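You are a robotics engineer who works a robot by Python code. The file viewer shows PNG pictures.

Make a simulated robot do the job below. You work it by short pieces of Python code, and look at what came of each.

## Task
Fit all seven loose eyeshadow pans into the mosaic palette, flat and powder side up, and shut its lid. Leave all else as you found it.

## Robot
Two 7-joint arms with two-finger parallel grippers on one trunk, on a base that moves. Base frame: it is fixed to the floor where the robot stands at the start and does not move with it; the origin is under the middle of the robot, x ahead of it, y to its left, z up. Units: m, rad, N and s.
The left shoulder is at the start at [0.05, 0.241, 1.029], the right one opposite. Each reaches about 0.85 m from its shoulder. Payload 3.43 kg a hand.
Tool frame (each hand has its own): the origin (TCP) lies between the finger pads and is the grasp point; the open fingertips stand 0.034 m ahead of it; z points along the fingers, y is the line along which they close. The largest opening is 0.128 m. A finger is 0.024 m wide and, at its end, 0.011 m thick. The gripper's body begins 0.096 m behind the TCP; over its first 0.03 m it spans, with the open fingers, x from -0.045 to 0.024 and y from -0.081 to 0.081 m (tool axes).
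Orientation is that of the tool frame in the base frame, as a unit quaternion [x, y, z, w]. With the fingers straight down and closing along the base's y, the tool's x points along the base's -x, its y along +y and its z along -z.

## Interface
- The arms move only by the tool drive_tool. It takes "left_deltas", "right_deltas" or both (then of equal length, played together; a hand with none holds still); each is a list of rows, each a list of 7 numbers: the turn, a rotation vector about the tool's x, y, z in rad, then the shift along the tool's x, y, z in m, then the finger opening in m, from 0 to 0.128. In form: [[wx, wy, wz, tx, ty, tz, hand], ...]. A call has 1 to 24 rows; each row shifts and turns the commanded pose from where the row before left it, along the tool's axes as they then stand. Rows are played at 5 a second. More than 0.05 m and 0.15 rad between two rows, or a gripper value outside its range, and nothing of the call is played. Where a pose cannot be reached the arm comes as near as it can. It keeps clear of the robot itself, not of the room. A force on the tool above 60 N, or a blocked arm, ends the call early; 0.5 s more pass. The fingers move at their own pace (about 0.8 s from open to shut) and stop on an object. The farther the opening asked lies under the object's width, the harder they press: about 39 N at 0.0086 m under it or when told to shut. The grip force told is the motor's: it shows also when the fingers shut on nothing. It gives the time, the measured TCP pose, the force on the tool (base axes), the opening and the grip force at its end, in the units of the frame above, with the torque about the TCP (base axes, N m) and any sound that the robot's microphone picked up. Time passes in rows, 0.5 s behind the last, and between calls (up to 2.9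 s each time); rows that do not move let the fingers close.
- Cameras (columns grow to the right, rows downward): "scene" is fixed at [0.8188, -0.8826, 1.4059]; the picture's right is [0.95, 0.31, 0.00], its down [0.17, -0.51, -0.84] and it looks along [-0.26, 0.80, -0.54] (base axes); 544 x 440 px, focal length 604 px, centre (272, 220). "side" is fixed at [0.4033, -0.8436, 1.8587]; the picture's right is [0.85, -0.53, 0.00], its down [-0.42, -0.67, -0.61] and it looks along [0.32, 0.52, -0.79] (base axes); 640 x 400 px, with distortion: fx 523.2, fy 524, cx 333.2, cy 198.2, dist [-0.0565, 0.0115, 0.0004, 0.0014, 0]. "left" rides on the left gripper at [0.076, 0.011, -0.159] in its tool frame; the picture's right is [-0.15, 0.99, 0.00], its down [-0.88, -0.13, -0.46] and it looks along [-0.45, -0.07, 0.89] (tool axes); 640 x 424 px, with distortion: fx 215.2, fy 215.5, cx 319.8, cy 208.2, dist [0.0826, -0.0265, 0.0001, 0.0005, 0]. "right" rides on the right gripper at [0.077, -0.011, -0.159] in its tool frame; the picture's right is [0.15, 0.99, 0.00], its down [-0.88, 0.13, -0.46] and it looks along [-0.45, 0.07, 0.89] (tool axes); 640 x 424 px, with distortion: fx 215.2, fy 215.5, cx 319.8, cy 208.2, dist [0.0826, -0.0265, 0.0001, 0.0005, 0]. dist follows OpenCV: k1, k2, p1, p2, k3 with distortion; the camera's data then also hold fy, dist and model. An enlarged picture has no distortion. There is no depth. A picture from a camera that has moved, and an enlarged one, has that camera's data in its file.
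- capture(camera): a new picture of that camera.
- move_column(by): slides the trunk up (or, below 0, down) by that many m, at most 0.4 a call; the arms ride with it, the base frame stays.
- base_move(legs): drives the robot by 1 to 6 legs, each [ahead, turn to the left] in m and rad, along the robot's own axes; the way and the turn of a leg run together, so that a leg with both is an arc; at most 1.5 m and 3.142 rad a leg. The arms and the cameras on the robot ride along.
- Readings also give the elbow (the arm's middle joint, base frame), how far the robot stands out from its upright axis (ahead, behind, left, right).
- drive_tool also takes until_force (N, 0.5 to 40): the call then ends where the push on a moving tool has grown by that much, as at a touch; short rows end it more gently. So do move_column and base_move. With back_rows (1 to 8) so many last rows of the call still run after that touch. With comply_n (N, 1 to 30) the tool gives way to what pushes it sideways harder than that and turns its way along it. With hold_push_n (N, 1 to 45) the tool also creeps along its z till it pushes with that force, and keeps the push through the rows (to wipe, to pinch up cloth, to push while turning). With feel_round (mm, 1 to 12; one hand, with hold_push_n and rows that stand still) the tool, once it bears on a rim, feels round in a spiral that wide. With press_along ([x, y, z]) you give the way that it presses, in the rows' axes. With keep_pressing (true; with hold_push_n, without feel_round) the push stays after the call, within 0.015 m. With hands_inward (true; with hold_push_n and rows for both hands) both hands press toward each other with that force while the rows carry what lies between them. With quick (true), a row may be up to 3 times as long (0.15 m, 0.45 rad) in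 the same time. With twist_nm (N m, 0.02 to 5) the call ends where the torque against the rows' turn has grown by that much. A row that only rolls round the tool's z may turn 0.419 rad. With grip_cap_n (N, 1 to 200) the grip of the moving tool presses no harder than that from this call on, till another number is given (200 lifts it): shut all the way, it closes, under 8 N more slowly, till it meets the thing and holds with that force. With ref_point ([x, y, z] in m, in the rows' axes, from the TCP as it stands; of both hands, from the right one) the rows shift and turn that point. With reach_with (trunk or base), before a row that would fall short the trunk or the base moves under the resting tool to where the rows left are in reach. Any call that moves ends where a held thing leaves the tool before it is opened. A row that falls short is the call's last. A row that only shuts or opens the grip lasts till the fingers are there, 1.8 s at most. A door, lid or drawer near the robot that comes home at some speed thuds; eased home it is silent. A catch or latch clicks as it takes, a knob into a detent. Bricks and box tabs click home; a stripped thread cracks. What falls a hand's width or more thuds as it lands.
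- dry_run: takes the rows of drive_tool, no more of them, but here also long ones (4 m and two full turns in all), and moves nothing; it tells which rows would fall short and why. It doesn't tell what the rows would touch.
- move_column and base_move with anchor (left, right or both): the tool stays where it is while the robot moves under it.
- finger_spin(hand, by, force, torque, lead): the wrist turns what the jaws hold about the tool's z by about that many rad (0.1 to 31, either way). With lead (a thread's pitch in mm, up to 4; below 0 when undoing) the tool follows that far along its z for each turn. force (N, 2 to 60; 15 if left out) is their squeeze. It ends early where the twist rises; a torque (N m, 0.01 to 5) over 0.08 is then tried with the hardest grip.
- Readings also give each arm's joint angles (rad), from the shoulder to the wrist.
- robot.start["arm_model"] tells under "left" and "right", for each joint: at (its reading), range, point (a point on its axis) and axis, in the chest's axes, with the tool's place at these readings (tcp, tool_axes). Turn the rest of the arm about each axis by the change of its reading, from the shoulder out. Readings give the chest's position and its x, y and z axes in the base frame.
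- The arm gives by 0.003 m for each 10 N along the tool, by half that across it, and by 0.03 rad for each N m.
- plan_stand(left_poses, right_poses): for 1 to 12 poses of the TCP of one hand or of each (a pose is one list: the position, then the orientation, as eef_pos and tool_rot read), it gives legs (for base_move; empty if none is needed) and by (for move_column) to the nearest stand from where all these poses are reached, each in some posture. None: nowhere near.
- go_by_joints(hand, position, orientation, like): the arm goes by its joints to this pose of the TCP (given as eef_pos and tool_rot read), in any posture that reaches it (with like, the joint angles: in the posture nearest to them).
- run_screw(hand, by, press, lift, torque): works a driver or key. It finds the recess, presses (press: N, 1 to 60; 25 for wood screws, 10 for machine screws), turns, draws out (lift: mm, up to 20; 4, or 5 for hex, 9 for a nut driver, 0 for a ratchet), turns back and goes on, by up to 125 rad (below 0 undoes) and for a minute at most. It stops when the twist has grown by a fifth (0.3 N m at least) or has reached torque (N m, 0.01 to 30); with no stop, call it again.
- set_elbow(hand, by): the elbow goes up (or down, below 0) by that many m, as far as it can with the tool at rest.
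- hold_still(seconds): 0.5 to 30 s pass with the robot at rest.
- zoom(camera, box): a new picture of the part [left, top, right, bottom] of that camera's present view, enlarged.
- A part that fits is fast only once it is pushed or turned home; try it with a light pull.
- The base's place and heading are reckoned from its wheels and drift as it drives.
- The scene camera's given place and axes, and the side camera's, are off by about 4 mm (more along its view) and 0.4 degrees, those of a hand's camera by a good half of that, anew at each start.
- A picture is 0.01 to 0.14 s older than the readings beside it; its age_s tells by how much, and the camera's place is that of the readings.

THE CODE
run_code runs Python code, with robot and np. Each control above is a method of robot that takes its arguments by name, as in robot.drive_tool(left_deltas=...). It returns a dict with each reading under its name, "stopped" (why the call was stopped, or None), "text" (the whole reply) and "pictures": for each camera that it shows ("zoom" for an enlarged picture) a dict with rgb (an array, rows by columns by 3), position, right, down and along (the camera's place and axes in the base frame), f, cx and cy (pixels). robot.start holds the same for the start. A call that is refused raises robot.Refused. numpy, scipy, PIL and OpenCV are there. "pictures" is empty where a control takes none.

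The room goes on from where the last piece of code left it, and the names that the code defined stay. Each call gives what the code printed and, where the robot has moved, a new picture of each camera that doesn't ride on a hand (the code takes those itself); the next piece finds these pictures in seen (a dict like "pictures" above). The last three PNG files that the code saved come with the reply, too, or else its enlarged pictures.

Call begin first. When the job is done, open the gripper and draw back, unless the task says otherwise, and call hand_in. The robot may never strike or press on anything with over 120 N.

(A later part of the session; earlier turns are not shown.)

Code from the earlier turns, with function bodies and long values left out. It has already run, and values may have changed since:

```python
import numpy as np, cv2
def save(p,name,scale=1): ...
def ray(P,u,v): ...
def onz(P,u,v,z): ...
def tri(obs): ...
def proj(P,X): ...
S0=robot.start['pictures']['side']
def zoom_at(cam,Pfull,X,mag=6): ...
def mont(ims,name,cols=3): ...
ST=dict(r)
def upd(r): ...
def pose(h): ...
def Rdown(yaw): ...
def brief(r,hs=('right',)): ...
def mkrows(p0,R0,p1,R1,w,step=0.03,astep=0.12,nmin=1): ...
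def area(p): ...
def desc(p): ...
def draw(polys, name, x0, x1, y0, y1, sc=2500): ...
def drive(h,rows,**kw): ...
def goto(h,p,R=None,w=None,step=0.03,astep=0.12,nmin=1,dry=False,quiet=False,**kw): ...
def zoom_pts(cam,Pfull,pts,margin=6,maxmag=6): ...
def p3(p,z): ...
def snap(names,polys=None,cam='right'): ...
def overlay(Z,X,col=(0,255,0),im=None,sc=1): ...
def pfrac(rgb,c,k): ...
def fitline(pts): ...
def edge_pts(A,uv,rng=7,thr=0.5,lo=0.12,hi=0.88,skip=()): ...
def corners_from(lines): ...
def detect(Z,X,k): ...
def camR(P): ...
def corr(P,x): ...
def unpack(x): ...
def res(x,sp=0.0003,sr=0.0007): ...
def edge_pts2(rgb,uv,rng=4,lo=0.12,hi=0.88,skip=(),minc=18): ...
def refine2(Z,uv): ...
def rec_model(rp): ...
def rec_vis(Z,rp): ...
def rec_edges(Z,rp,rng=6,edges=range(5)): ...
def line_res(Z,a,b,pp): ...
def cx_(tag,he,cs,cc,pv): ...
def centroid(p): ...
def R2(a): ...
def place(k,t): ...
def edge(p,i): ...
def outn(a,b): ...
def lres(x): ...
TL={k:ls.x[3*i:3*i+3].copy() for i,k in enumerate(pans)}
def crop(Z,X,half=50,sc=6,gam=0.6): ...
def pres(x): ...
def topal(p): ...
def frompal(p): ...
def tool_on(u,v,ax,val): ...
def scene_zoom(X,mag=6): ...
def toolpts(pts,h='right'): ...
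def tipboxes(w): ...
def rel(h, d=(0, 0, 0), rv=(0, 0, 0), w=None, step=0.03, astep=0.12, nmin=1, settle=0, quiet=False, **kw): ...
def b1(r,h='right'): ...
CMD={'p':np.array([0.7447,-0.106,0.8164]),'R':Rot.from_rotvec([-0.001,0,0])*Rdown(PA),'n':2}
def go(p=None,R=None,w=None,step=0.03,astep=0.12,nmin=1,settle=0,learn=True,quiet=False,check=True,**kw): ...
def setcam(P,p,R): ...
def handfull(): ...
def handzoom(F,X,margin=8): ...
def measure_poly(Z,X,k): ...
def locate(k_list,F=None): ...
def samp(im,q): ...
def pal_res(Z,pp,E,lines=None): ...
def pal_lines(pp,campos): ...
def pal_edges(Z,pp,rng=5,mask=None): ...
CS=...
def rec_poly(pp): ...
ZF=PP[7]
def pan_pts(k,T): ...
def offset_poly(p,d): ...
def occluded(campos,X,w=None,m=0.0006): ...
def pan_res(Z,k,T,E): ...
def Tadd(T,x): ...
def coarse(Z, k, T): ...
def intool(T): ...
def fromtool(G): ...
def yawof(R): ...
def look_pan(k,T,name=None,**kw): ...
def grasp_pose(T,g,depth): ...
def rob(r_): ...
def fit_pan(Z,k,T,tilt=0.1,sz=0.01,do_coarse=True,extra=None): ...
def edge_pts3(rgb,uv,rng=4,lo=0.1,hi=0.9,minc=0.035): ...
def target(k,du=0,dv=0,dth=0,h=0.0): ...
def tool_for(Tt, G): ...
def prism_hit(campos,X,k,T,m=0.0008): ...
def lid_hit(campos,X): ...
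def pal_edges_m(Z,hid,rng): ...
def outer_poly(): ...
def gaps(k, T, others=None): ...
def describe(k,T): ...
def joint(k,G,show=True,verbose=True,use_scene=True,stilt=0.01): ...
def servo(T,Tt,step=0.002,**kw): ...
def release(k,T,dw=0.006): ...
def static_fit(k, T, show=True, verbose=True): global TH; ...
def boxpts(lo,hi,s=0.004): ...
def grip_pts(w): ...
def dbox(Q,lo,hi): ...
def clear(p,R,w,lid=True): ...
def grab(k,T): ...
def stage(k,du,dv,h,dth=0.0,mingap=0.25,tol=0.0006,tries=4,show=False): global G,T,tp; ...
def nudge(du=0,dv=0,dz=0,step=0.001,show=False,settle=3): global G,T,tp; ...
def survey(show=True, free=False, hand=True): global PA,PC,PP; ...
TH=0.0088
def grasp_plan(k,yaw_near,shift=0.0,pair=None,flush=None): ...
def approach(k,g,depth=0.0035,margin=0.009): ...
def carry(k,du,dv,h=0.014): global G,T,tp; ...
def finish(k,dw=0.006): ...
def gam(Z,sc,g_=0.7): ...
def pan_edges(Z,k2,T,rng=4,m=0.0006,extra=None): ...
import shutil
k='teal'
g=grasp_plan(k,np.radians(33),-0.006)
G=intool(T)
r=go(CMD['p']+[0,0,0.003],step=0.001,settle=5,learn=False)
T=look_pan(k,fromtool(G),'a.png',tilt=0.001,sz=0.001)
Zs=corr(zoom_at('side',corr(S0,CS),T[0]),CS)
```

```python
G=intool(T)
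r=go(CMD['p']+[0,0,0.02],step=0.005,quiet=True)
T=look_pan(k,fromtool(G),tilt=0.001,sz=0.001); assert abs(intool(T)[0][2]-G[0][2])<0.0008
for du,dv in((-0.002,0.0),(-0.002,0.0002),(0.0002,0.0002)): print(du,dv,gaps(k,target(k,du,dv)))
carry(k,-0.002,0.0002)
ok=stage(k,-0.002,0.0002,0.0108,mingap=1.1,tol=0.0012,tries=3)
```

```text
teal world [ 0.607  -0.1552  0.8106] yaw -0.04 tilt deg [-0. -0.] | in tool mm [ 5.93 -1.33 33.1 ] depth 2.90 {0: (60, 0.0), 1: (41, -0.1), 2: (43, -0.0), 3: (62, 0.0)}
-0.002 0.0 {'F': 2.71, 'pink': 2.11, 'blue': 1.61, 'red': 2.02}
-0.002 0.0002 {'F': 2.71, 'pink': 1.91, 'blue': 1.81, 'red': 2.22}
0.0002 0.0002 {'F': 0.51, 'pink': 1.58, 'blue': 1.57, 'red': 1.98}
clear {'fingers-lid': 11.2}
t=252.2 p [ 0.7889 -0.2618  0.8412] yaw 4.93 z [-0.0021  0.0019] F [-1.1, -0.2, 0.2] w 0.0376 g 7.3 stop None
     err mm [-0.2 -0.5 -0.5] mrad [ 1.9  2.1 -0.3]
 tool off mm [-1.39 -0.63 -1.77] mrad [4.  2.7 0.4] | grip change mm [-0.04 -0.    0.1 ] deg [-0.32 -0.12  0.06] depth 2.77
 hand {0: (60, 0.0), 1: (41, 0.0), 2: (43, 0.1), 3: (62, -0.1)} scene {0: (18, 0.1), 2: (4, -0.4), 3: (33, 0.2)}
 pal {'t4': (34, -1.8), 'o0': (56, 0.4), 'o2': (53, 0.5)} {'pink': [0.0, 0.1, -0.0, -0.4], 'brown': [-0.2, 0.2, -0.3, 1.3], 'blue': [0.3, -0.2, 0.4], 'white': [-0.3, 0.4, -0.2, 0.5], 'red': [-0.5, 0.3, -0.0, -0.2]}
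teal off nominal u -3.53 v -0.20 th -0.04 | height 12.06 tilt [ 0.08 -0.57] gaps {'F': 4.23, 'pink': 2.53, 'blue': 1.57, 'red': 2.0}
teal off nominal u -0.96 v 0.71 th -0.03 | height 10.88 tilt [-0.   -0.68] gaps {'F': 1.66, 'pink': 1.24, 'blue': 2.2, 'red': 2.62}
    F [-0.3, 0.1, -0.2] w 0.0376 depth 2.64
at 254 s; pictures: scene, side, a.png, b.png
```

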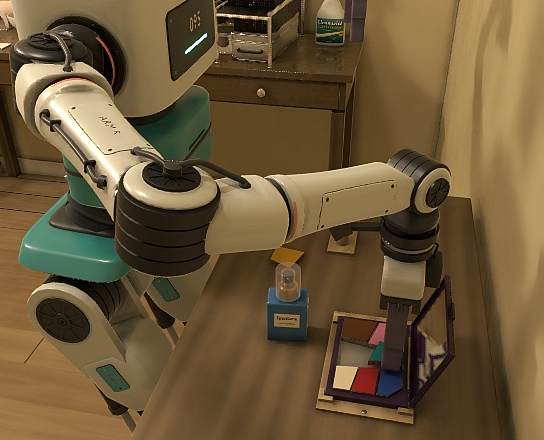

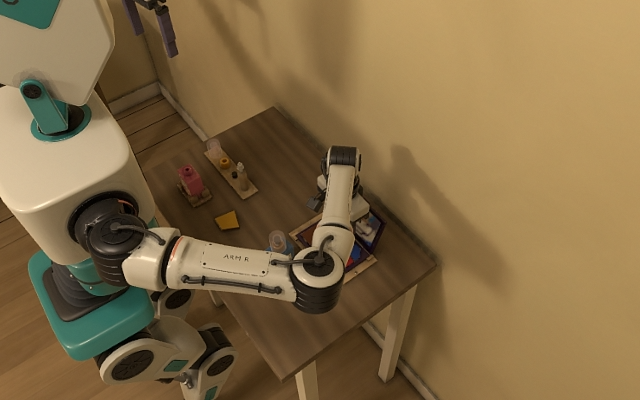

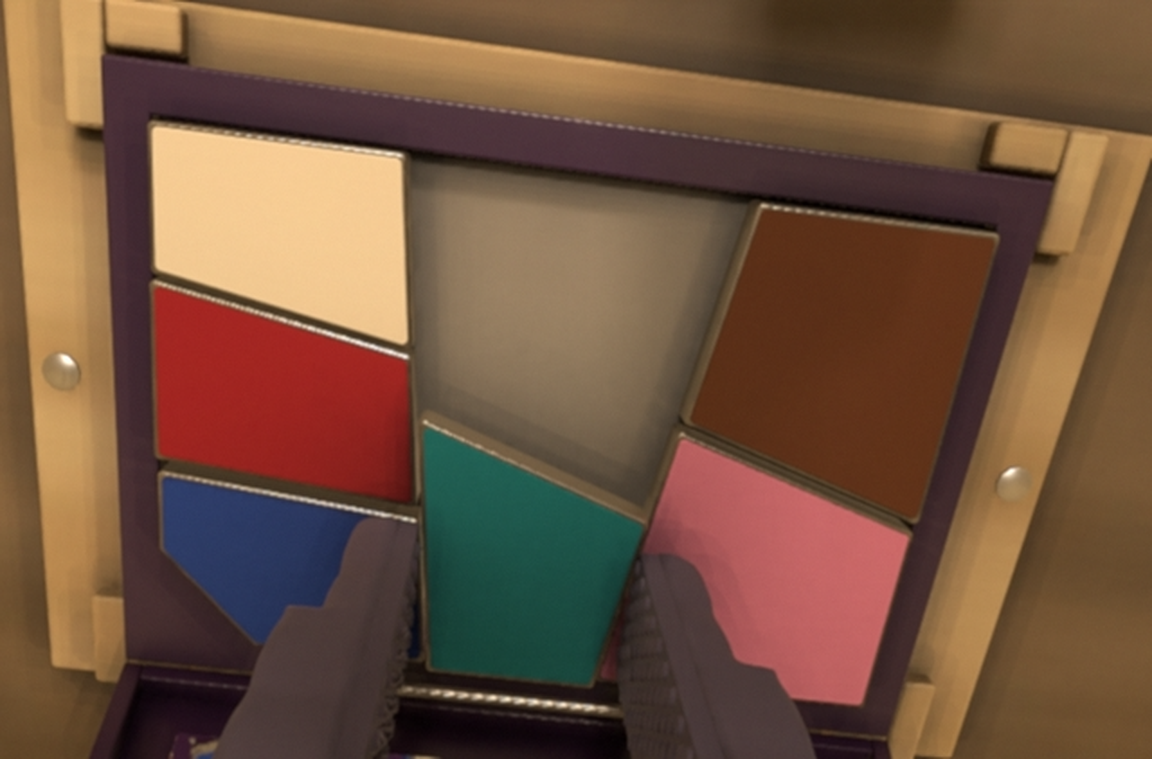

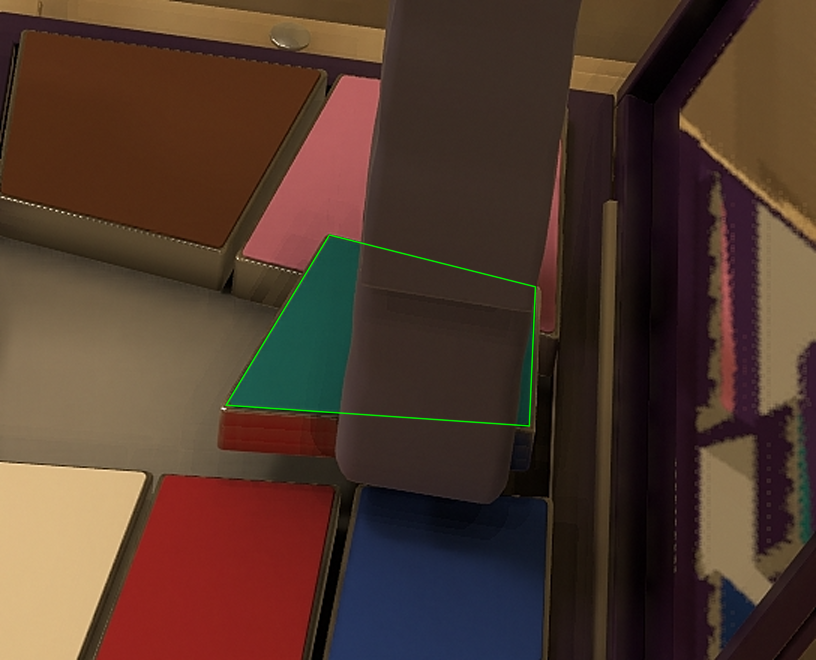

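```python
r=nudge(-0.0003,-0.0002,-0.004,step=0.0007)
if min(gaps(k,T).values())>0.6: r=nudge(0,0,-(T[0][2]-ZF-TH-0.0044),step=0.0006,show=True)
```

```text
teal off nominal u -1.40 v 0.54 th -0.07 | height 7.22 tilt [ 0.09 -0.62] gaps {'F': 2.09, 'pink': 1.47, 'blue': 2.06, 'red': 2.51}
    F [0.7, 0.5, -0.3] w 0.0376 depth 2.72 tool off [-0.58 -0.   -1.3 ] None
teal off nominal u -0.59 v 0.69 th -0.07 | height 3.71 tilt [ 0.08 -0.56] gaps {'F': 1.28, 'pink': 1.19, 'blue': 2.12, 'red': 2.57}
    F [-0.5, -0.2, -1.0] w 0.0376 depth 2.64 tool off [ 0.16  0.21 -1.91] None
at 257 s; pictures: scene, side, a.png, b.png
```

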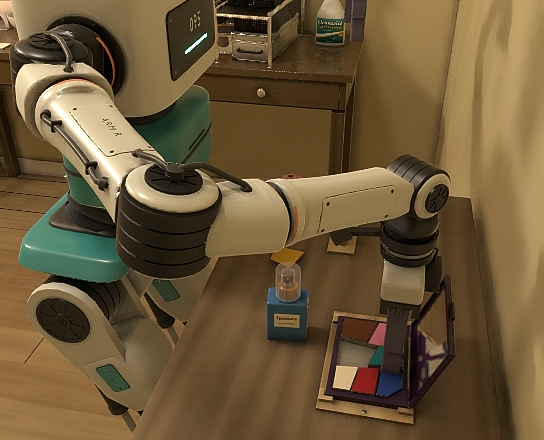

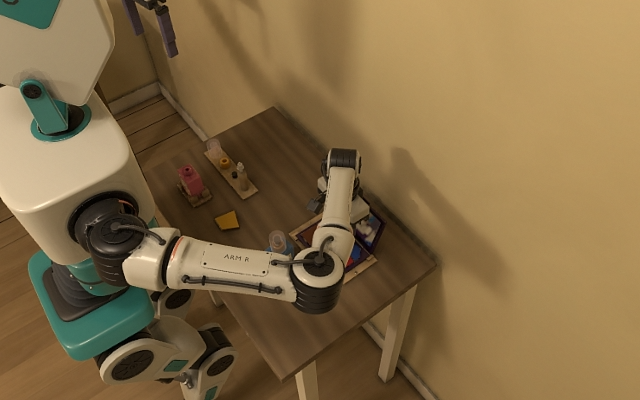

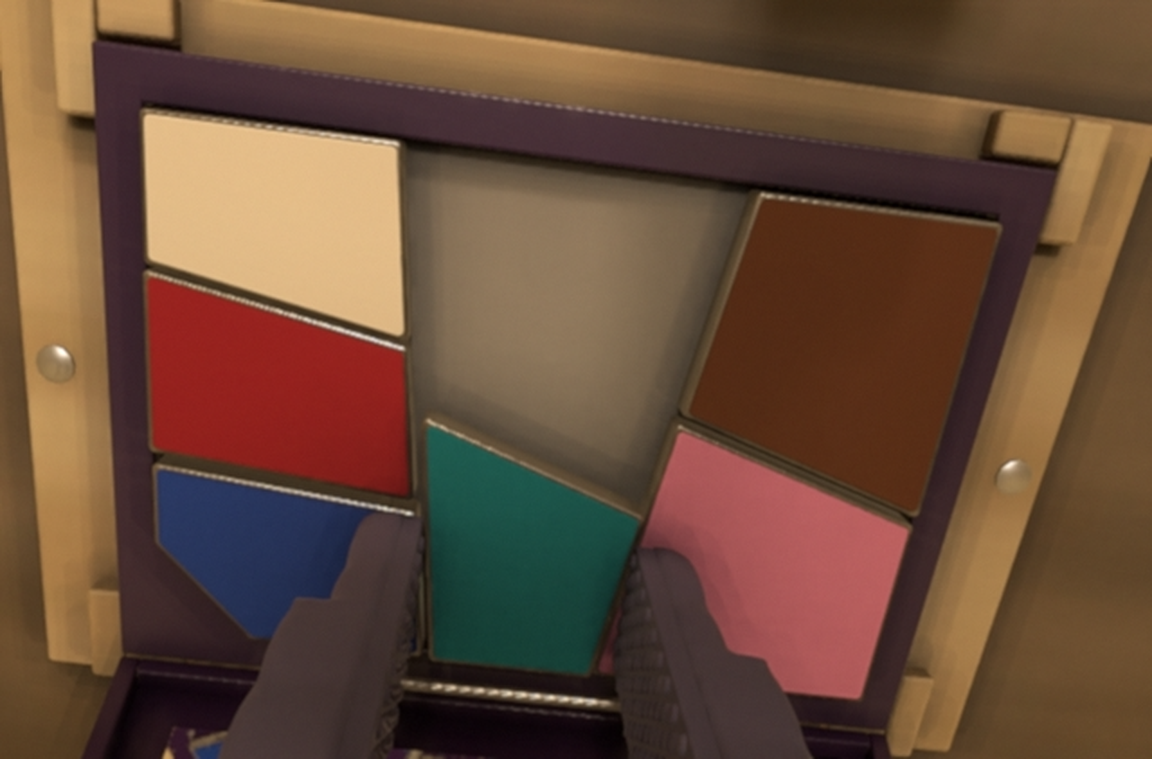

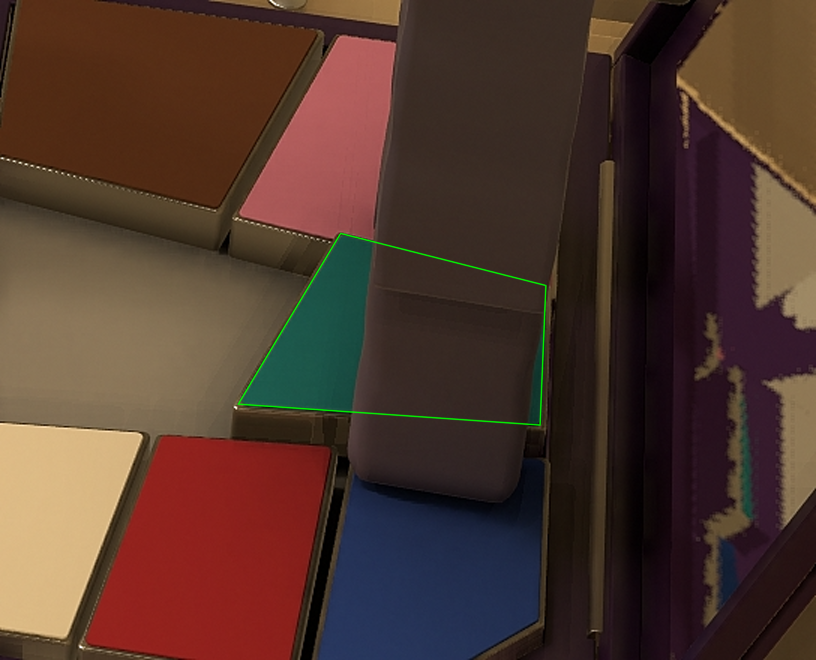

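```python
r=nudge(0.0011,-0.0006,0.0002,step=0.0005)
```

```text
teal off nominal u -0.37 v -0.34 th -0.08 | height 3.67 tilt [-0.   -0.58] gaps {'F': 1.06, 'pink': 2.17, 'blue': 1.07, 'red': 1.53}
    F [-0.7, 0.4, -0.9] w 0.0376 depth 2.61 tool off [-0.72 -0.32 -2.11] None
at 258 s; pictures: scene, side, 761_zoom.png, 762_zoom.png, 763_zoom.png
```

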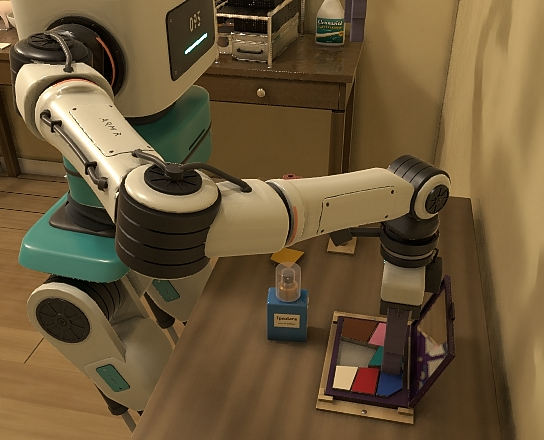

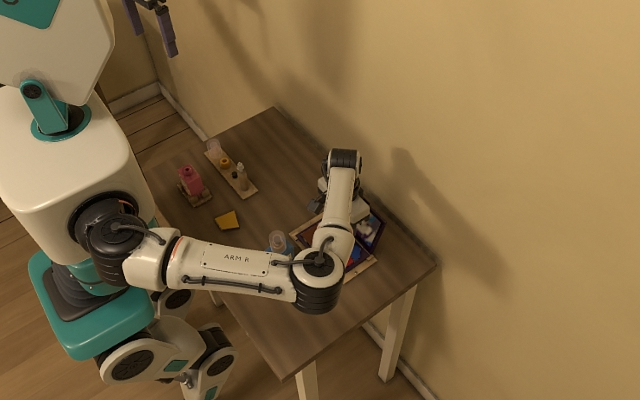

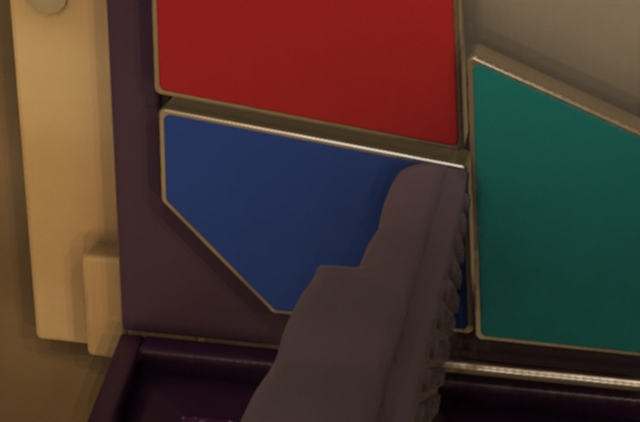

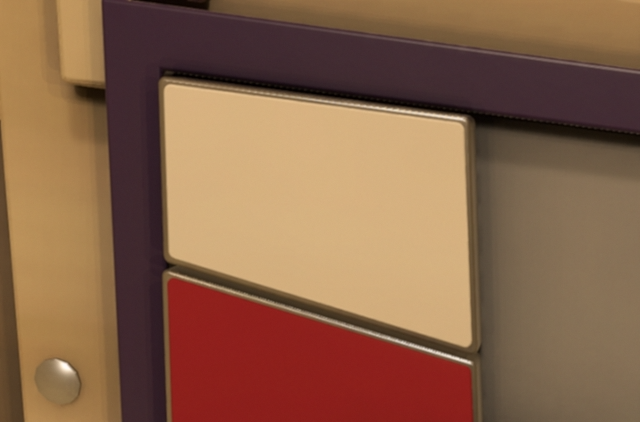

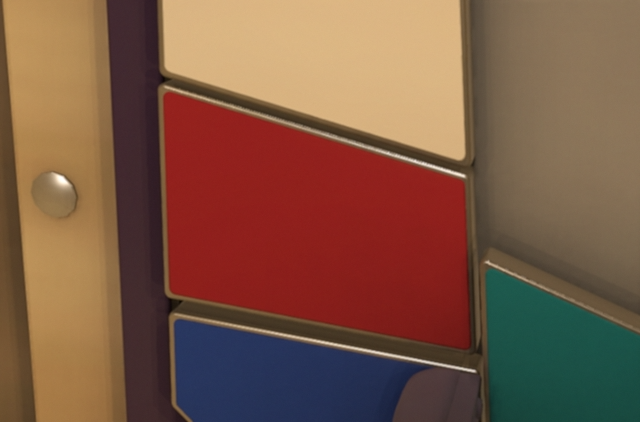

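```python
r=nudge(0.0004,0.0,0.0001,step=0.0005)
gp=gaps(k,T)
if gp['F']>0.75: r=nudge(0.0003,0.0,0.0,step=0.0005)
assert min(gaps(k,T).values())>-0.2 and T[0][2]-ZF-TH<0.0046
Ts=finish(k,0.004)
for du,dv in((0,0),(0.0005,0.0),(0.0005,0.0003)): print(du,dv,gaps('yellow',target('yellow',du,dv)))
```

```text
teal off nominal u 0.62 v -0.10 th -0.09 | height 3.57 tilt [ 0.12 -0.55] gaps {'F': 0.06, 'pink': 1.79, 'blue': 1.2, 'red': 1.66}
    F [-0.3, 0.0, 0.1] w 0.0376 depth 2.65 tool off [-0.09  0.01 -2.37] None
t=260.5 p [ 0.793  -0.2618  0.8328] yaw 4.93 z [0.0039 0.0022] F [0.4, 0.1, -0.9] w 0.0416 g 0.1 stop None
     err mm [ 1.2 -0.3 -1. ] mrad [ 1.9 -4.2 -1. ]
palette moved mm [0.04 0.01] deg -0.02 [{'o3': 0.2}, {}, {'o2': 0.0}, {'o2': 0.1, 'o3': 0.5}, {'t4': -1.6, 'o0': 0.4, 'o2': 0.3}]
pink off nominal u 0.45 v 0.30 th 0.14 | height -0.01 tilt [-0.   -0.01] gaps {'F': 0.06, 'L': 0.42, 'brown': 1.8, 'teal': 1.62}
     res hand [-0.1, -0.4, -0.2, -0.5] scene [0.2, -0.1, 0.2, -0.1]
brown off nominal u 0.08 v 0.58 th 0.13 | height -0.01 tilt [-0.   -0.01] gaps {'N': 0.51, 'L': 0.09, 'pink': 1.8}
     res hand [0.0, 0.3, 0.0, 0.4] scene [-1.8, 0.5, -0.4, 0.4]
blue off nominal u 0.39 v 0.08 th 0.01 | height 0.03 tilt [-0. -0.] gaps {'F': 0.24, 'R': 0.79, 'C': 0.39, 'red': 2.35, 'teal': 1.38}
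     res hand [0.1, -0.2, -0.1, 0.3, -0.1] scene [0.0, 0.1, 0.2, -0.2, 0.1]
white off nominal u -0.11 v -0.24 th 0.09 | height 0.00 tilt [-0. -0.] gaps {'N': 0.5, 'R': 0.39, 'red': 0.92}
     res hand [-0.3, 0.5, -0.2, -0.2] scene [-0.1, -0.1, -0.3, 0.5]
red off nominal u -0.61 v -0.46 th 0.14 | height -0.00 tilt [-0. -0.] gaps {'R': 0.22, 'blue': 2.35, 'white': 0.92, 'teal': 1.86}
     res hand [-0.2, 0.0, -0.4, -0.0] scene [0.1, -0.1, 0.2, -0.0]
teal off nominal u 0.32 v 0.08 th -0.16 | height 0.01 tilt [-0. -0.] gaps {'F': 0.34, 'pink': 1.62, 'blue': 1.38, 'red': 1.86}
     res hand [0.1, 0.2, 0.3, -0.1] scene [-0.0, 0.1, -0.3, 0.3]
0 0 {'N': 0.68, 'pink': 1.7, 'brown': 1.95, 'white': 1.62, 'red': 1.83, 'teal': 1.71}
0.0005 0.0 {'N': 1.18, 'pink': 1.62, 'brown': 1.87, 'white': 1.57, 'red': 1.78, 'teal': 1.23}
0.0005 0.0003 {'N': 1.18, 'pink': 1.32, 'brown': 1.58, 'white': 1.87, 'red': 2.07, 'teal': 1.32}
at 265 s; pictures: scene, side, a.png, b.png
```

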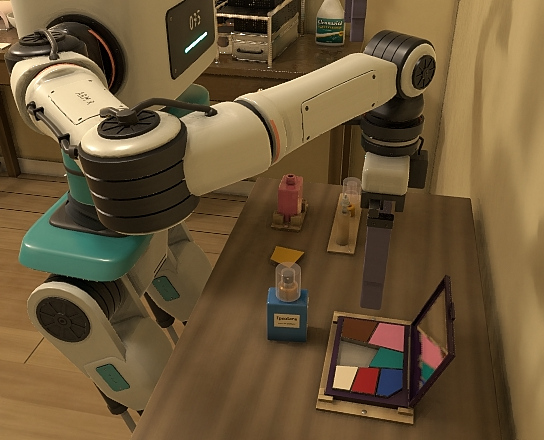

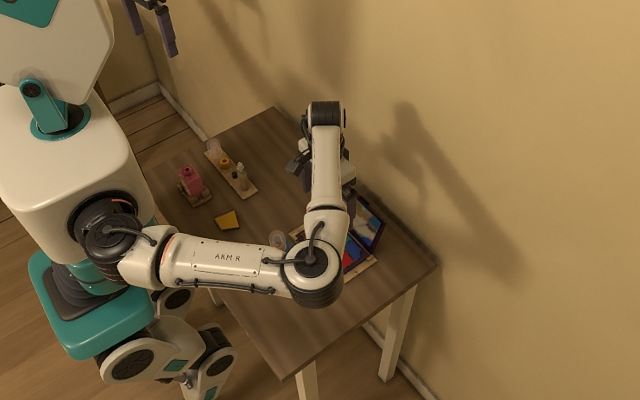

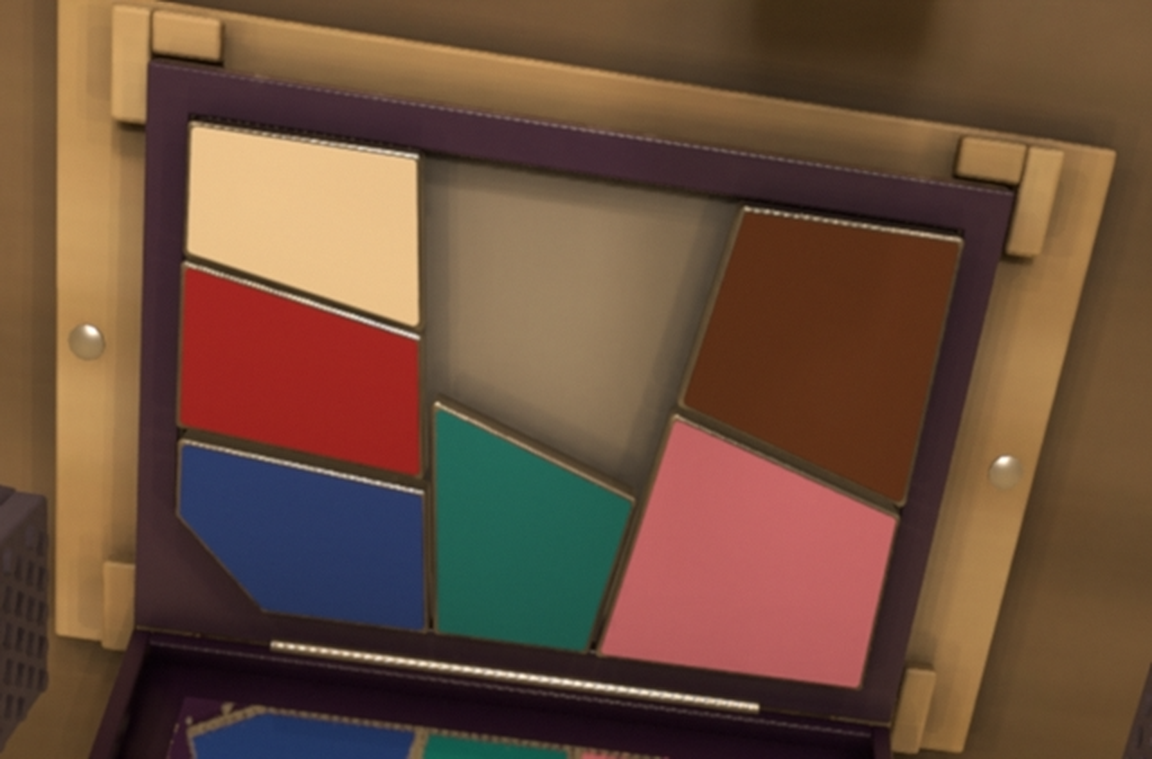

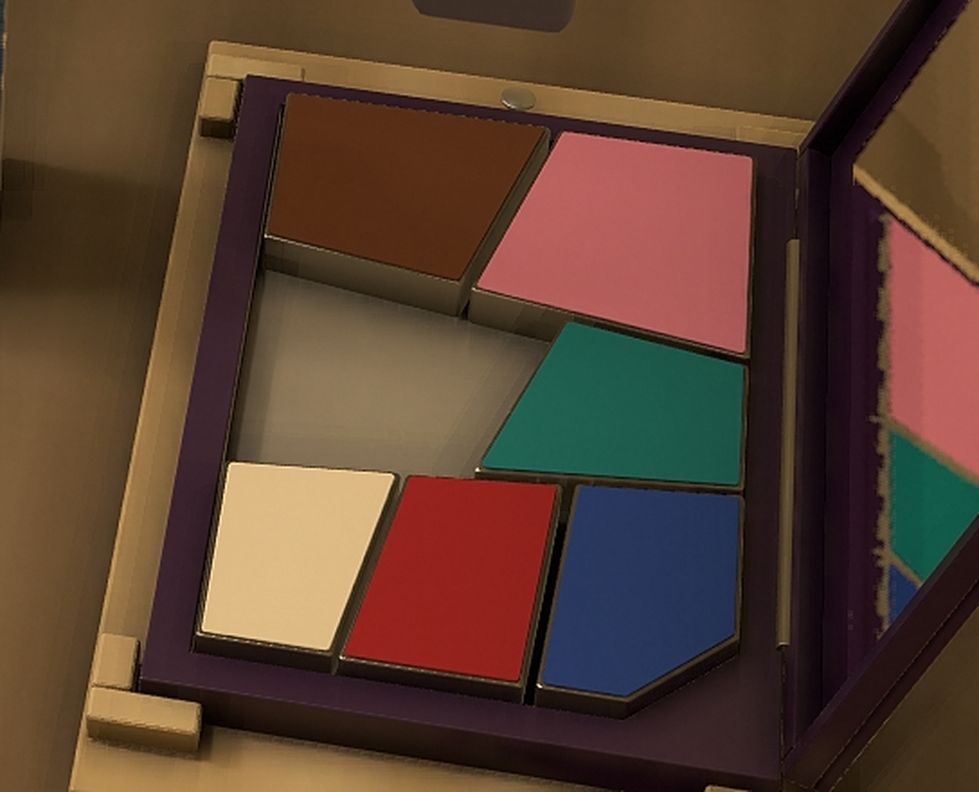

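```python
k='yellow'; g=grasp_plan(k,np.radians(-94),-0.008)
go([0.70,-0.15,0.97],Rdown(np.radians(-45)),w=g[2]+0.009,quiet=True)
T=approach(k,g,depth=0.0028)
print(ST['right_joint angles'],ST['right_elbow'])
```

```text
clear {} (np.float64(-1.6472596900366743), array([-0.0015, -0.0079]), np.float64(0.04948437773894308), (np.float64(0.003963180018031347), np.float64(0.0038128461320278764)))
t=272.1 p [ 0.5749 -0.0697  0.8318] yaw -94.62 z [ 0.0042 -0.0016] F [-0.7, -0.3, 0.4] w 0.0586 g 0.0 stop None
     err mm [-0.4 -0.4  0.9] mrad [-1.6 -4.2 -4.2]
yellow world [ 0.5788 -0.0614  0.7868] yaw 0.10 tilt deg [-0.   -0.01] | in tool mm [ 8.18  2.87 44.24] depth -8.24 {0: (51, 0.1), 1: (65, -0.0), 2: (71, 0.1), 3: (50, -0.1)}
t=273.4 p [ 0.5765 -0.0681  0.8197] yaw -94.62 z [ 0.0042 -0.0016] F [0.3, 0.4, -0.9] w 0.0586 g 0.1 stop None
     err mm [-0.8  1.2 -0.3] mrad [-1.6 -4.2 -5.9]
yellow world [ 0.5778 -0.0622  0.7868] yaw 0.26 tilt deg [-0.   -0.01] | in tool mm [ 7.14 -0.02 33.2 ] depth 2.80 {0: (52, 0.1), 1: (65, -0.1), 2: (73, 0.0), 3: (50, -0.1)}
[1.484, 0.33, -1.854, 2.112, -1.808, 1.353, 0.426] [0.659, -0.3491, 1.1241]
at 273 s; pictures: scene, side, a.png
```

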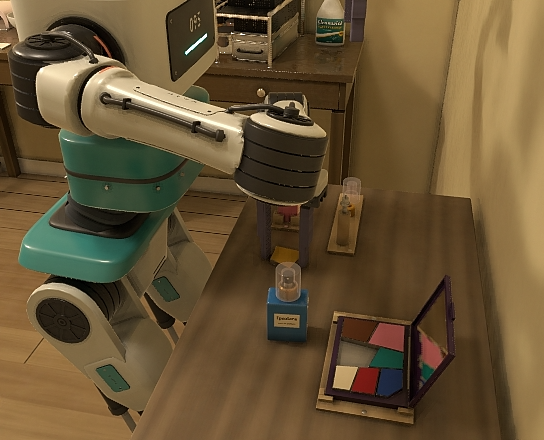

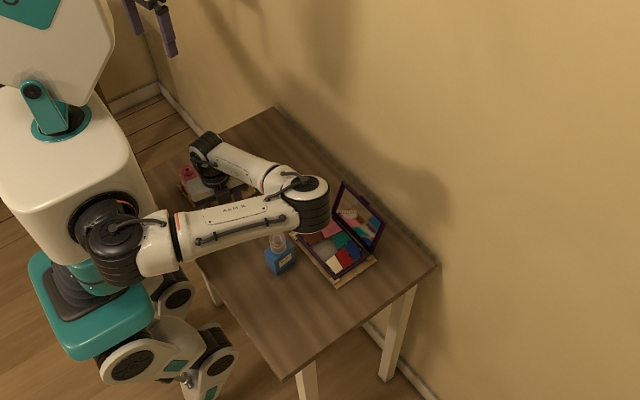

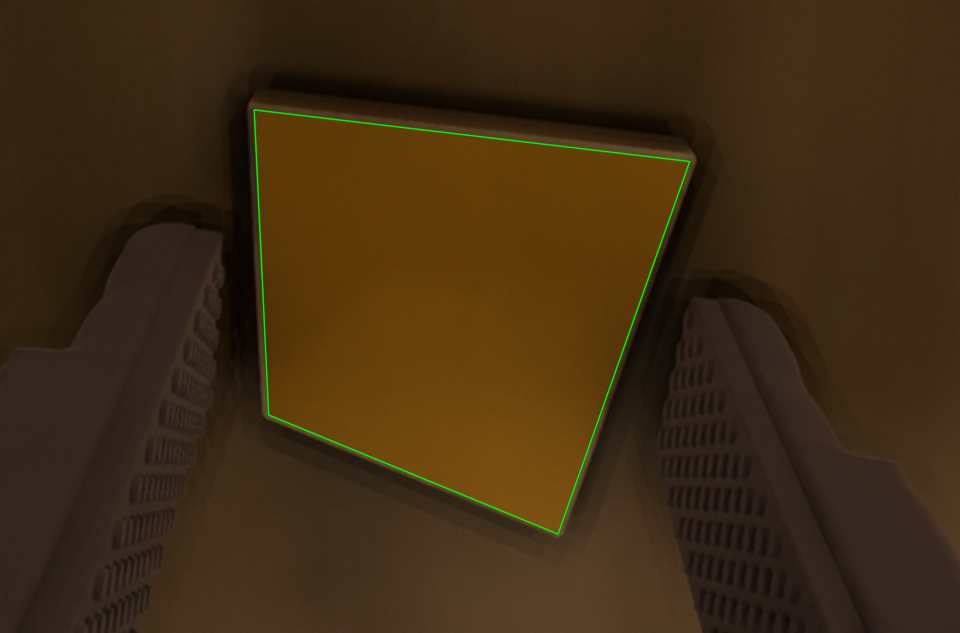

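```python
r=go(w=0.0,nmin=3,settle=2,grip_cap_n=10,learn=False)
T=look_pan(k,T,tilt=0.001,sz=0.001); G=intool(T); Tf0=look_pan(k,T)
r=go(CMD['p']+[0,0,0.004],step=0.001,settle=5,learn=False)
T=look_pan(k,fromtool(G),tilt=0.001,sz=0.001); Tf=look_pan(k,T)
assert abs(intool(T)[0][2]-G[0][2])<0.0006 and (Tf[1]*Tf0[1].inv()).magnitude()<0.02
G=intool(T)
r=go(CMD['p']+[0,0,0.02],step=0.005,quiet=True)
r=go([CMD['p'][0],CMD['p'][1],0.97],step=0.02,quiet=True)
r=go([0.70,-0.12,0.97],Rdown(np.radians(-50)),step=0.02,astep=0.1,quiet=True)
carry(k,0.0,0.0001)
```

```text
t=275.4 p [ 0.5765 -0.0686  0.8197] yaw -94.13 z [-0.0001 -0.0028] F [0.3, 0.2, 0.1] w 0.0493 g 8.5 stop None
     err mm [-0.8  0.7 -0.3] mrad [-2.8  0.1  2.6]
yellow world [ 0.5785 -0.0624  0.7867] yaw -0.40 tilt deg [-0.   -0.01] | in tool mm [ 7.03  0.71 33.3 ] depth 2.70 {0: (52, 0.2), 1: (66, -0.2), 2: (73, 0.1), 3: (45, -0.1)}
yellow world [ 0.5785 -0.0623  0.7867] yaw -0.38 tilt deg [-0.12 -0.24] | in tool mm [ 7.06  0.71 33.27] depth 2.73 {0: (52, 0.0), 1: (65, -0.0), 2: (72, -0.0), 3: (45, -0.1)}
t=277.5 p [ 0.5773 -0.0681  0.8239] yaw -94.13 z [-0.0001 -0.0028] F [0.5, -0.1, 0.1] w 0.0493 g 9.0 stop None
     err mm [ 0.   1.2 -0.1] mrad [-2.8  0.1  2.6]
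yellow world [ 0.5785 -0.0624  0.7906] yaw -0.40 tilt deg [-0.   -0.01] | in tool mm [ 7.03  0.72 33.36] depth 2.64 {0: (52, 0.2), 1: (65, -0.1), 2: (72, 0.1), 3: (45, -0.2)}
yellow world [ 0.5785 -0.0623  0.7909] yaw -0.43 tilt deg [-0.   -0.39] | in tool mm [ 7.1   0.7  33.15] depth 2.85 {0: (51, 0.0), 1: (65, -0.1), 2: (72, -0.0), 3: (45, 0.0)}
clear {}
t=287.9 p [ 0.7468 -0.2648  0.8409] yaw 5.39 z [-0.0021  0.0019] F [0.5, 0.0, 0.3] w 0.0493 g 8.9 stop None
     err mm [-0.5  0.  -1. ] mrad [ 1.9  2.1 -2.3]
 tool off mm [-0.86 -0.19 -1.51] mrad [1.8 3.6 0.6] | grip change mm [ 0.03 -0.   -0.01] deg [ 0.03 -0.07  0.1 ] depth 2.65
 hand {0: (52, -0.2), 1: (65, -0.1), 2: (72, -0.3), 3: (48, -0.0)} scene {0: (26, -0.1), 1: (21, -0.2), 2: (40, 0.1), 3: (16, 0.1)}
 pal {'o0': (55, 0.4), 'o2': (39, 0.6)} {'pink': [0.6, -0.1], 'brown': [-0.3, 0.8], 'blue': [0.2, -0.3], 'white': [0.2, -0.3, 0.2], 'red': [-0.1, -0.1, -0.6], 'teal': [-0.2, 0.1, -0.1]}
yellow off nominal u -1.10 v 0.10 th -0.08 | height 12.38 tilt [ 0.16 -0.09] gaps {'N': -0.46, 'pink': 1.79, 'brown': 1.98, 'white': 1.84, 'red': 2.03, 'teal': 2.8}
at 288 s; pictures: scene, side, a.png, b.png
```

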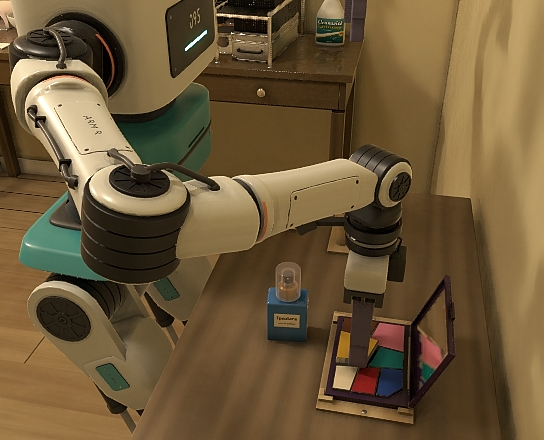

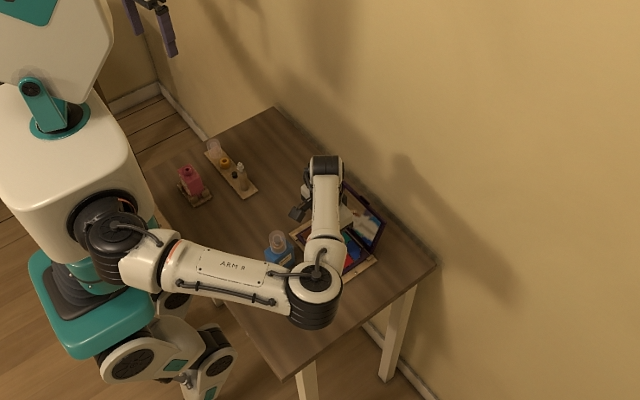

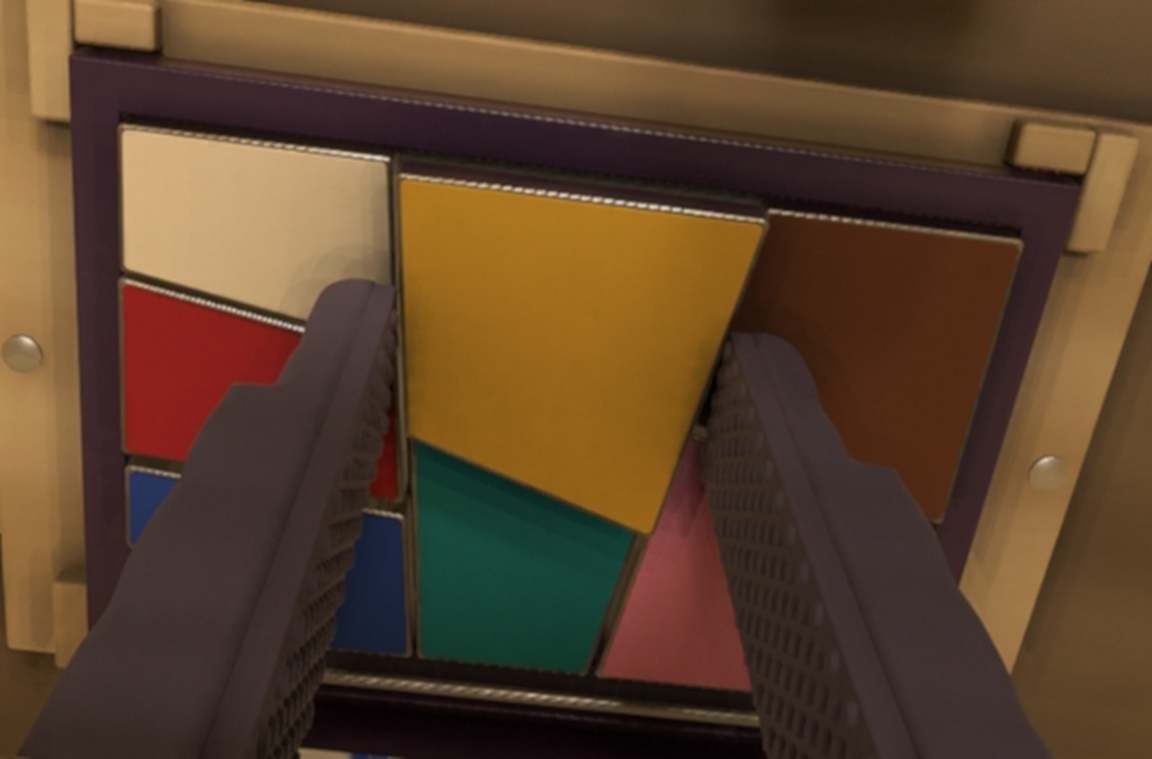

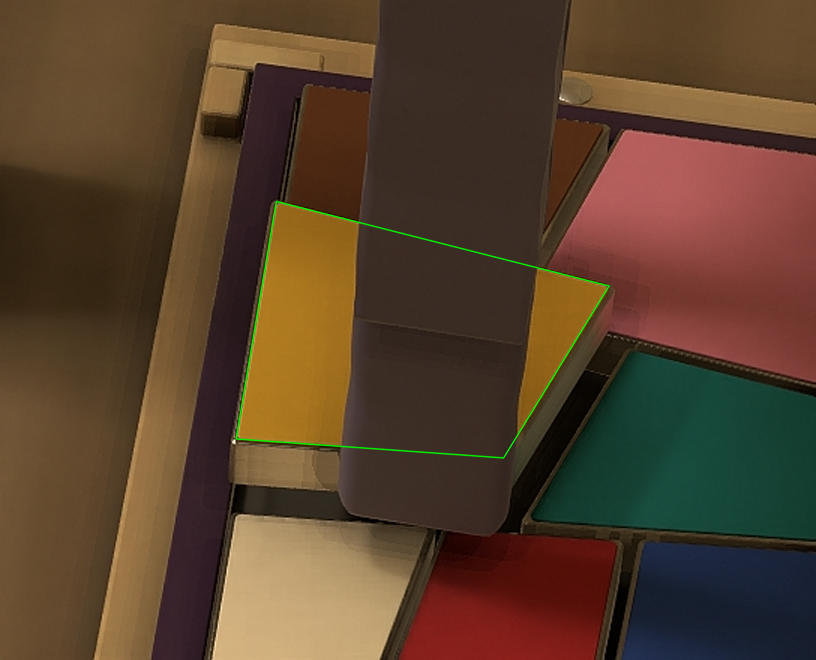

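```python
r=nudge(0.0006,0,-0.005,step=0.0007)
gp=gaps(k,T); u=topal(T[0])[0][0]-TL[k][0]
r=nudge(0.0009,0,-(T[0][2]-ZF-TH-0.0066),step=0.0005)
```

```text
yellow off nominal u -0.13 v 0.68 th -0.11 | height 7.77 tilt [ 0.1  -0.09] gaps {'N': 0.5, 'pink': 1.07, 'brown': 1.24, 'white': 2.3, 'red': 2.49, 'teal': 2.07}
    F [-0.9, 0.4, -0.1] w 0.0493 depth 2.64 tool off [-0.59  0.48 -1.09] None
yellow off nominal u 1.12 v -0.22 th -0.09 | height 6.69 tilt [ 0.16 -0.11] gaps {'N': 1.76, 'pink': 1.76, 'brown': 1.96, 'white': 1.27, 'red': 1.46, 'teal': 0.59}
    F [0.2, 0.0, -0.1] w 0.0493 depth 2.67 tool off [-0.12 -0.46 -1.04] None
at 292 s; pictures: scene, side, 865_zoom.png, 866_zoom.png, 867_zoom.png
```

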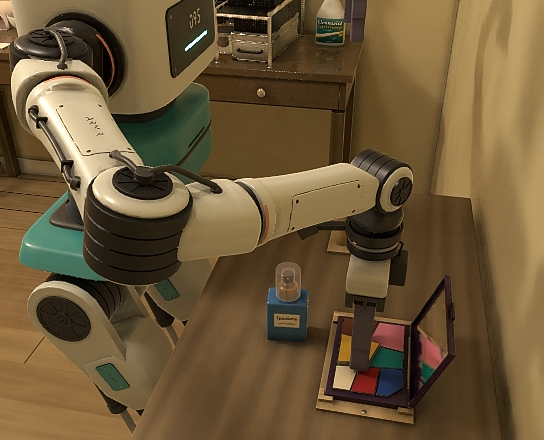

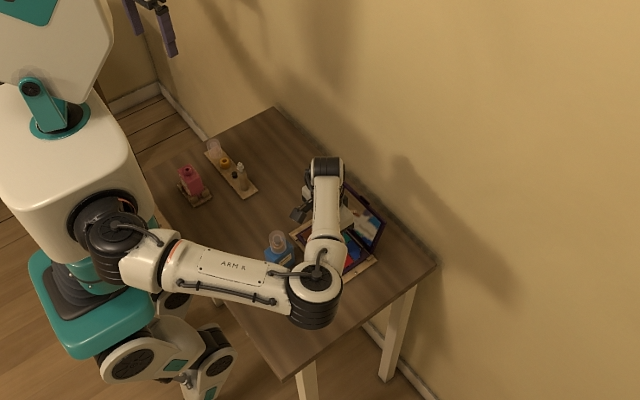

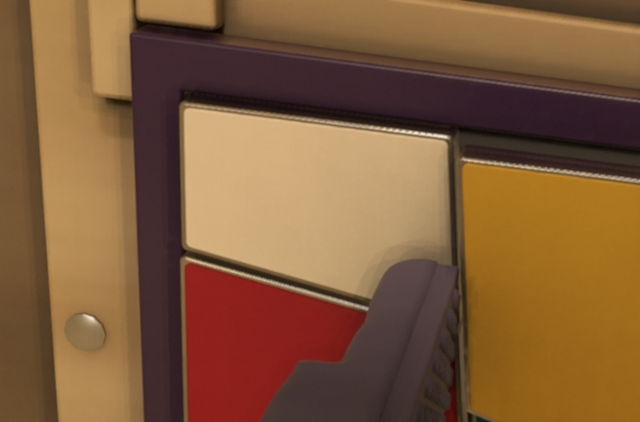

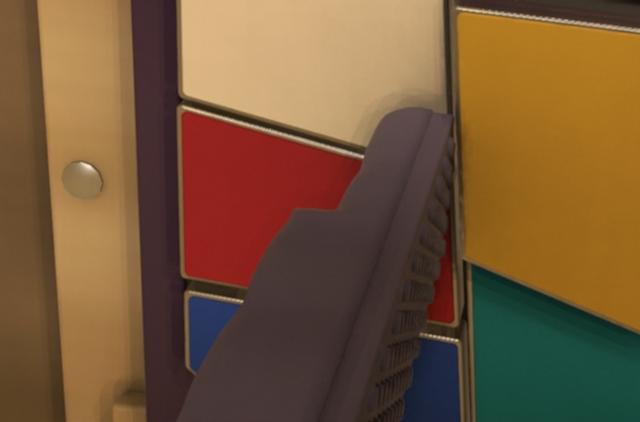

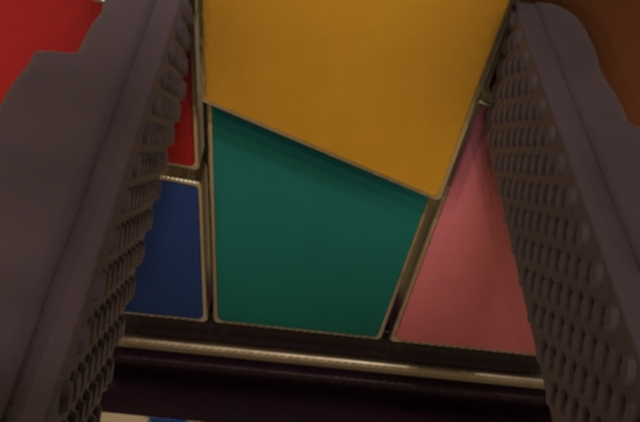

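```python
r=nudge(-0.0001,0,-0.0026,step=0.0005)
if T[0][2]-ZF-TH>0.0042: r=nudge(0,0,-0.0006,step=0.0005)
assert min(gaps(k,T).values())>0.0 and T[0][2]-ZF-TH<0.0046
Ts=finish(k,0.004)
Ts=survey(show=False,free=True)
```

```text
yellow off nominal u 0.99 v 0.97 th -0.11 | height 4.35 tilt [ 0.13 -0.08] gaps {'N': 1.62, 'pink': 0.61, 'brown': 0.79, 'white': 2.47, 'red': 2.65, 'teal': 1.1}
    F [0.3, -0.1, 0.9] w 0.0493 depth 2.65 tool off [-0.31  0.77 -0.76] None
yellow off nominal u 1.21 v -0.06 th -0.14 | height 4.19 tilt [ 0.12 -0.07] gaps {'N': 1.83, 'pink': 1.59, 'brown': 1.76, 'white': 1.42, 'red': 1.6, 'teal': 0.57}
    F [-1.4, 1.1, 0.7] w 0.0493 depth 2.57 tool off [ 0.01 -0.19 -0.24] None
t=296.1 p [ 0.7492 -0.265   0.8328] yaw 5.39 z [-0.0021  0.0019] F [0.0, 0.1, 0.0] w 0.0534 g 0.0 stop None
     err mm [ 0.6 -0.3  0.4] mrad [ 1.6  1.8 -1.9]
palette moved mm [0.08 0.02] deg -0.02 [{'o3': -0.0}, {}, {'o2': 0.1}, {'o2': 0.1, 'o3': 0.0}, {'o0': 0.4, 'o2': 0.2}]
pink off nominal u 0.32 v 0.30 th 0.14 | height -0.01 tilt [-0. -0.] gaps {'F': 0.19, 'L': 0.42, 'brown': 1.76, 'teal': 1.59, 'yellow': 1.51}
     res hand [-0.2, -0.4, -0.1, -0.4] scene [0.3, -0.1, 0.1, -0.1]
brown off nominal u 0.01 v 0.64 th 0.11 | height 0.01 tilt [-0. -0.] gaps {'N': 0.44, 'L': 0.04, 'pink': 1.76, 'yellow': 1.9}
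     res hand [-0.0, 0.2, 0.2, 0.3] scene [0.1, 0.5, -0.1, 0.3]
blue off nominal u 0.30 v 0.09 th 0.07 | height 0.02 tilt [-0. -0.] gaps {'F': 0.33, 'R': 0.79, 'C': 0.45, 'red': 2.32, 'teal': 1.37}
     res hand [0.1, -0.1, 0.0, 0.2, -0.3] scene [0.0, 0.1, 0.0, -0.2, 0.2]
white off nominal u -0.19 v -0.23 th 0.13 | height -0.01 tilt [ 0.   -0.01] gaps {'N': 0.4, 'R': 0.4, 'red': 0.97, 'yellow': 1.43}
     res hand [-0.4, 0.3, -0.2, -0.0] scene [-0.2, 0.0, -0.5, 0.3]
red off nominal u -0.66 v -0.46 th 0.18 | height 0.00 tilt [-0. -0.] gaps {'R': 0.2, 'blue': 2.32, 'white': 0.97, 'teal': 1.88, 'yellow': 1.7}
     res hand [-0.4, -0.0, -0.4, -0.1] scene [0.1, -0.1, 0.2, -0.0]
teal off nominal u 0.27 v 0.09 th -0.15 | height -0.00 tilt [-0. -0.] gaps {'F': 0.39, 'pink': 1.59, 'blue': 1.37, 'red': 1.88, 'yellow': 0.57}
     res hand [0.2, -0.0, 0.1, 0.1] scene [-0.1, 0.3, -0.2, 0.2]
yellow off nominal u 1.12 v -0.03 th 0.08 | height 0.00 tilt [-0. -0.] gaps {'N': 1.83, 'pink': 1.51, 'brown': 1.9, 'white': 1.43, 'red': 1.7, 'teal': 0.57}
     res hand [-0.2, -0.3, -0.3, -0.2] scene [-0.1, -0.1, 0.1, -0.1]
palette moved mm [ 0.01 -0.04] deg -0.01 [{'o3': -0.0}, {}, {'o2': -0.0}, {'o2': 0.0, 'o3': 0.0}, {'o0': 0.3, 'o2': 0.3}]
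pink off nominal u 0.33 v 0.22 th 0.09 | height 0.06 tilt [-0.23 -0.11] gaps {'F': 0.21, 'L': 0.51, 'brown': 1.77, 'teal': 1.52, 'yellow': 1.47}
     res hand [-0.1, -0.3, -0.1, -0.4] scene [0.2, 0.1, 0.2, 0.1]
brown off nominal u 0.02 v 0.54 th 0.03 | height 0.14 tilt [-0.26  0.01] gaps {'N': 0.48, 'L': 0.12, 'pink': 1.69, 'yellow': 1.82}
     res hand [0.0, 0.3, 0.2, 0.4] scene [-0.0, 0.4, -0.0, 0.3]
blue off nominal u 0.29 v -0.02 th 0.05 | height 0.15 tilt [-0.19 -0.04] gaps {'F': 0.34, 'R': 0.68, 'C': 0.38, 'red': 2.31, 'teal': 1.48}
     res hand [0.1, -0.1, 0.1, 0.2, -0.3] scene [0.1, -0.0, 0.1, -0.1, 0.3]
white off nominal u -0.19 v -0.31 th 0.08 | height 0.07 tilt [-0.03 -0.22] gaps {'N': 0.42, 'R': 0.33, 'red': 0.93, 'yellow': 1.53}
     res hand [-0.3, 0.3, -0.2, -0.0] scene [0.0, 0.1, -0.2, 0.3]
red off nominal u -0.67 v -0.53 th 0.12 | height 0.08 tilt [-0.6  -0.03] gaps {'R': 0.15, 'blue': 2.34, 'white': 1.0, 'teal': 1.96, 'yellow': 1.77}
     res hand [-0.3, -0.1, -0.3, -0.1] scene [0.1, -0.0, 0.1, 0.0]
teal off nominal u 0.26 v -0.00 th -0.22 | height 0.09 tilt [-0.19 -0.16] gaps {'F': 0.39, 'pink': 1.67, 'blue': 1.25, 'red': 1.8, 'yellow': 0.55}
     res hand [0.2, -0.0, 0.1, 0.1] scene [0.0, 0.3, -0.0, 0.1]
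yellow off nominal u 1.12 v -0.10 th 0.03 | height 0.06 tilt [-0.14 -0.06] gaps {'N': 1.81, 'pink': 1.59, 'brown': 1.94, 'white': 1.36, 'red': 1.62, 'teal': 0.56}
     res hand [-0.2, -0.2, -0.3, -0.2] scene [-0.1, -0.0, 0.1, 0.0]
at 301 s; pictures: scene, side, a.png, b.png
```

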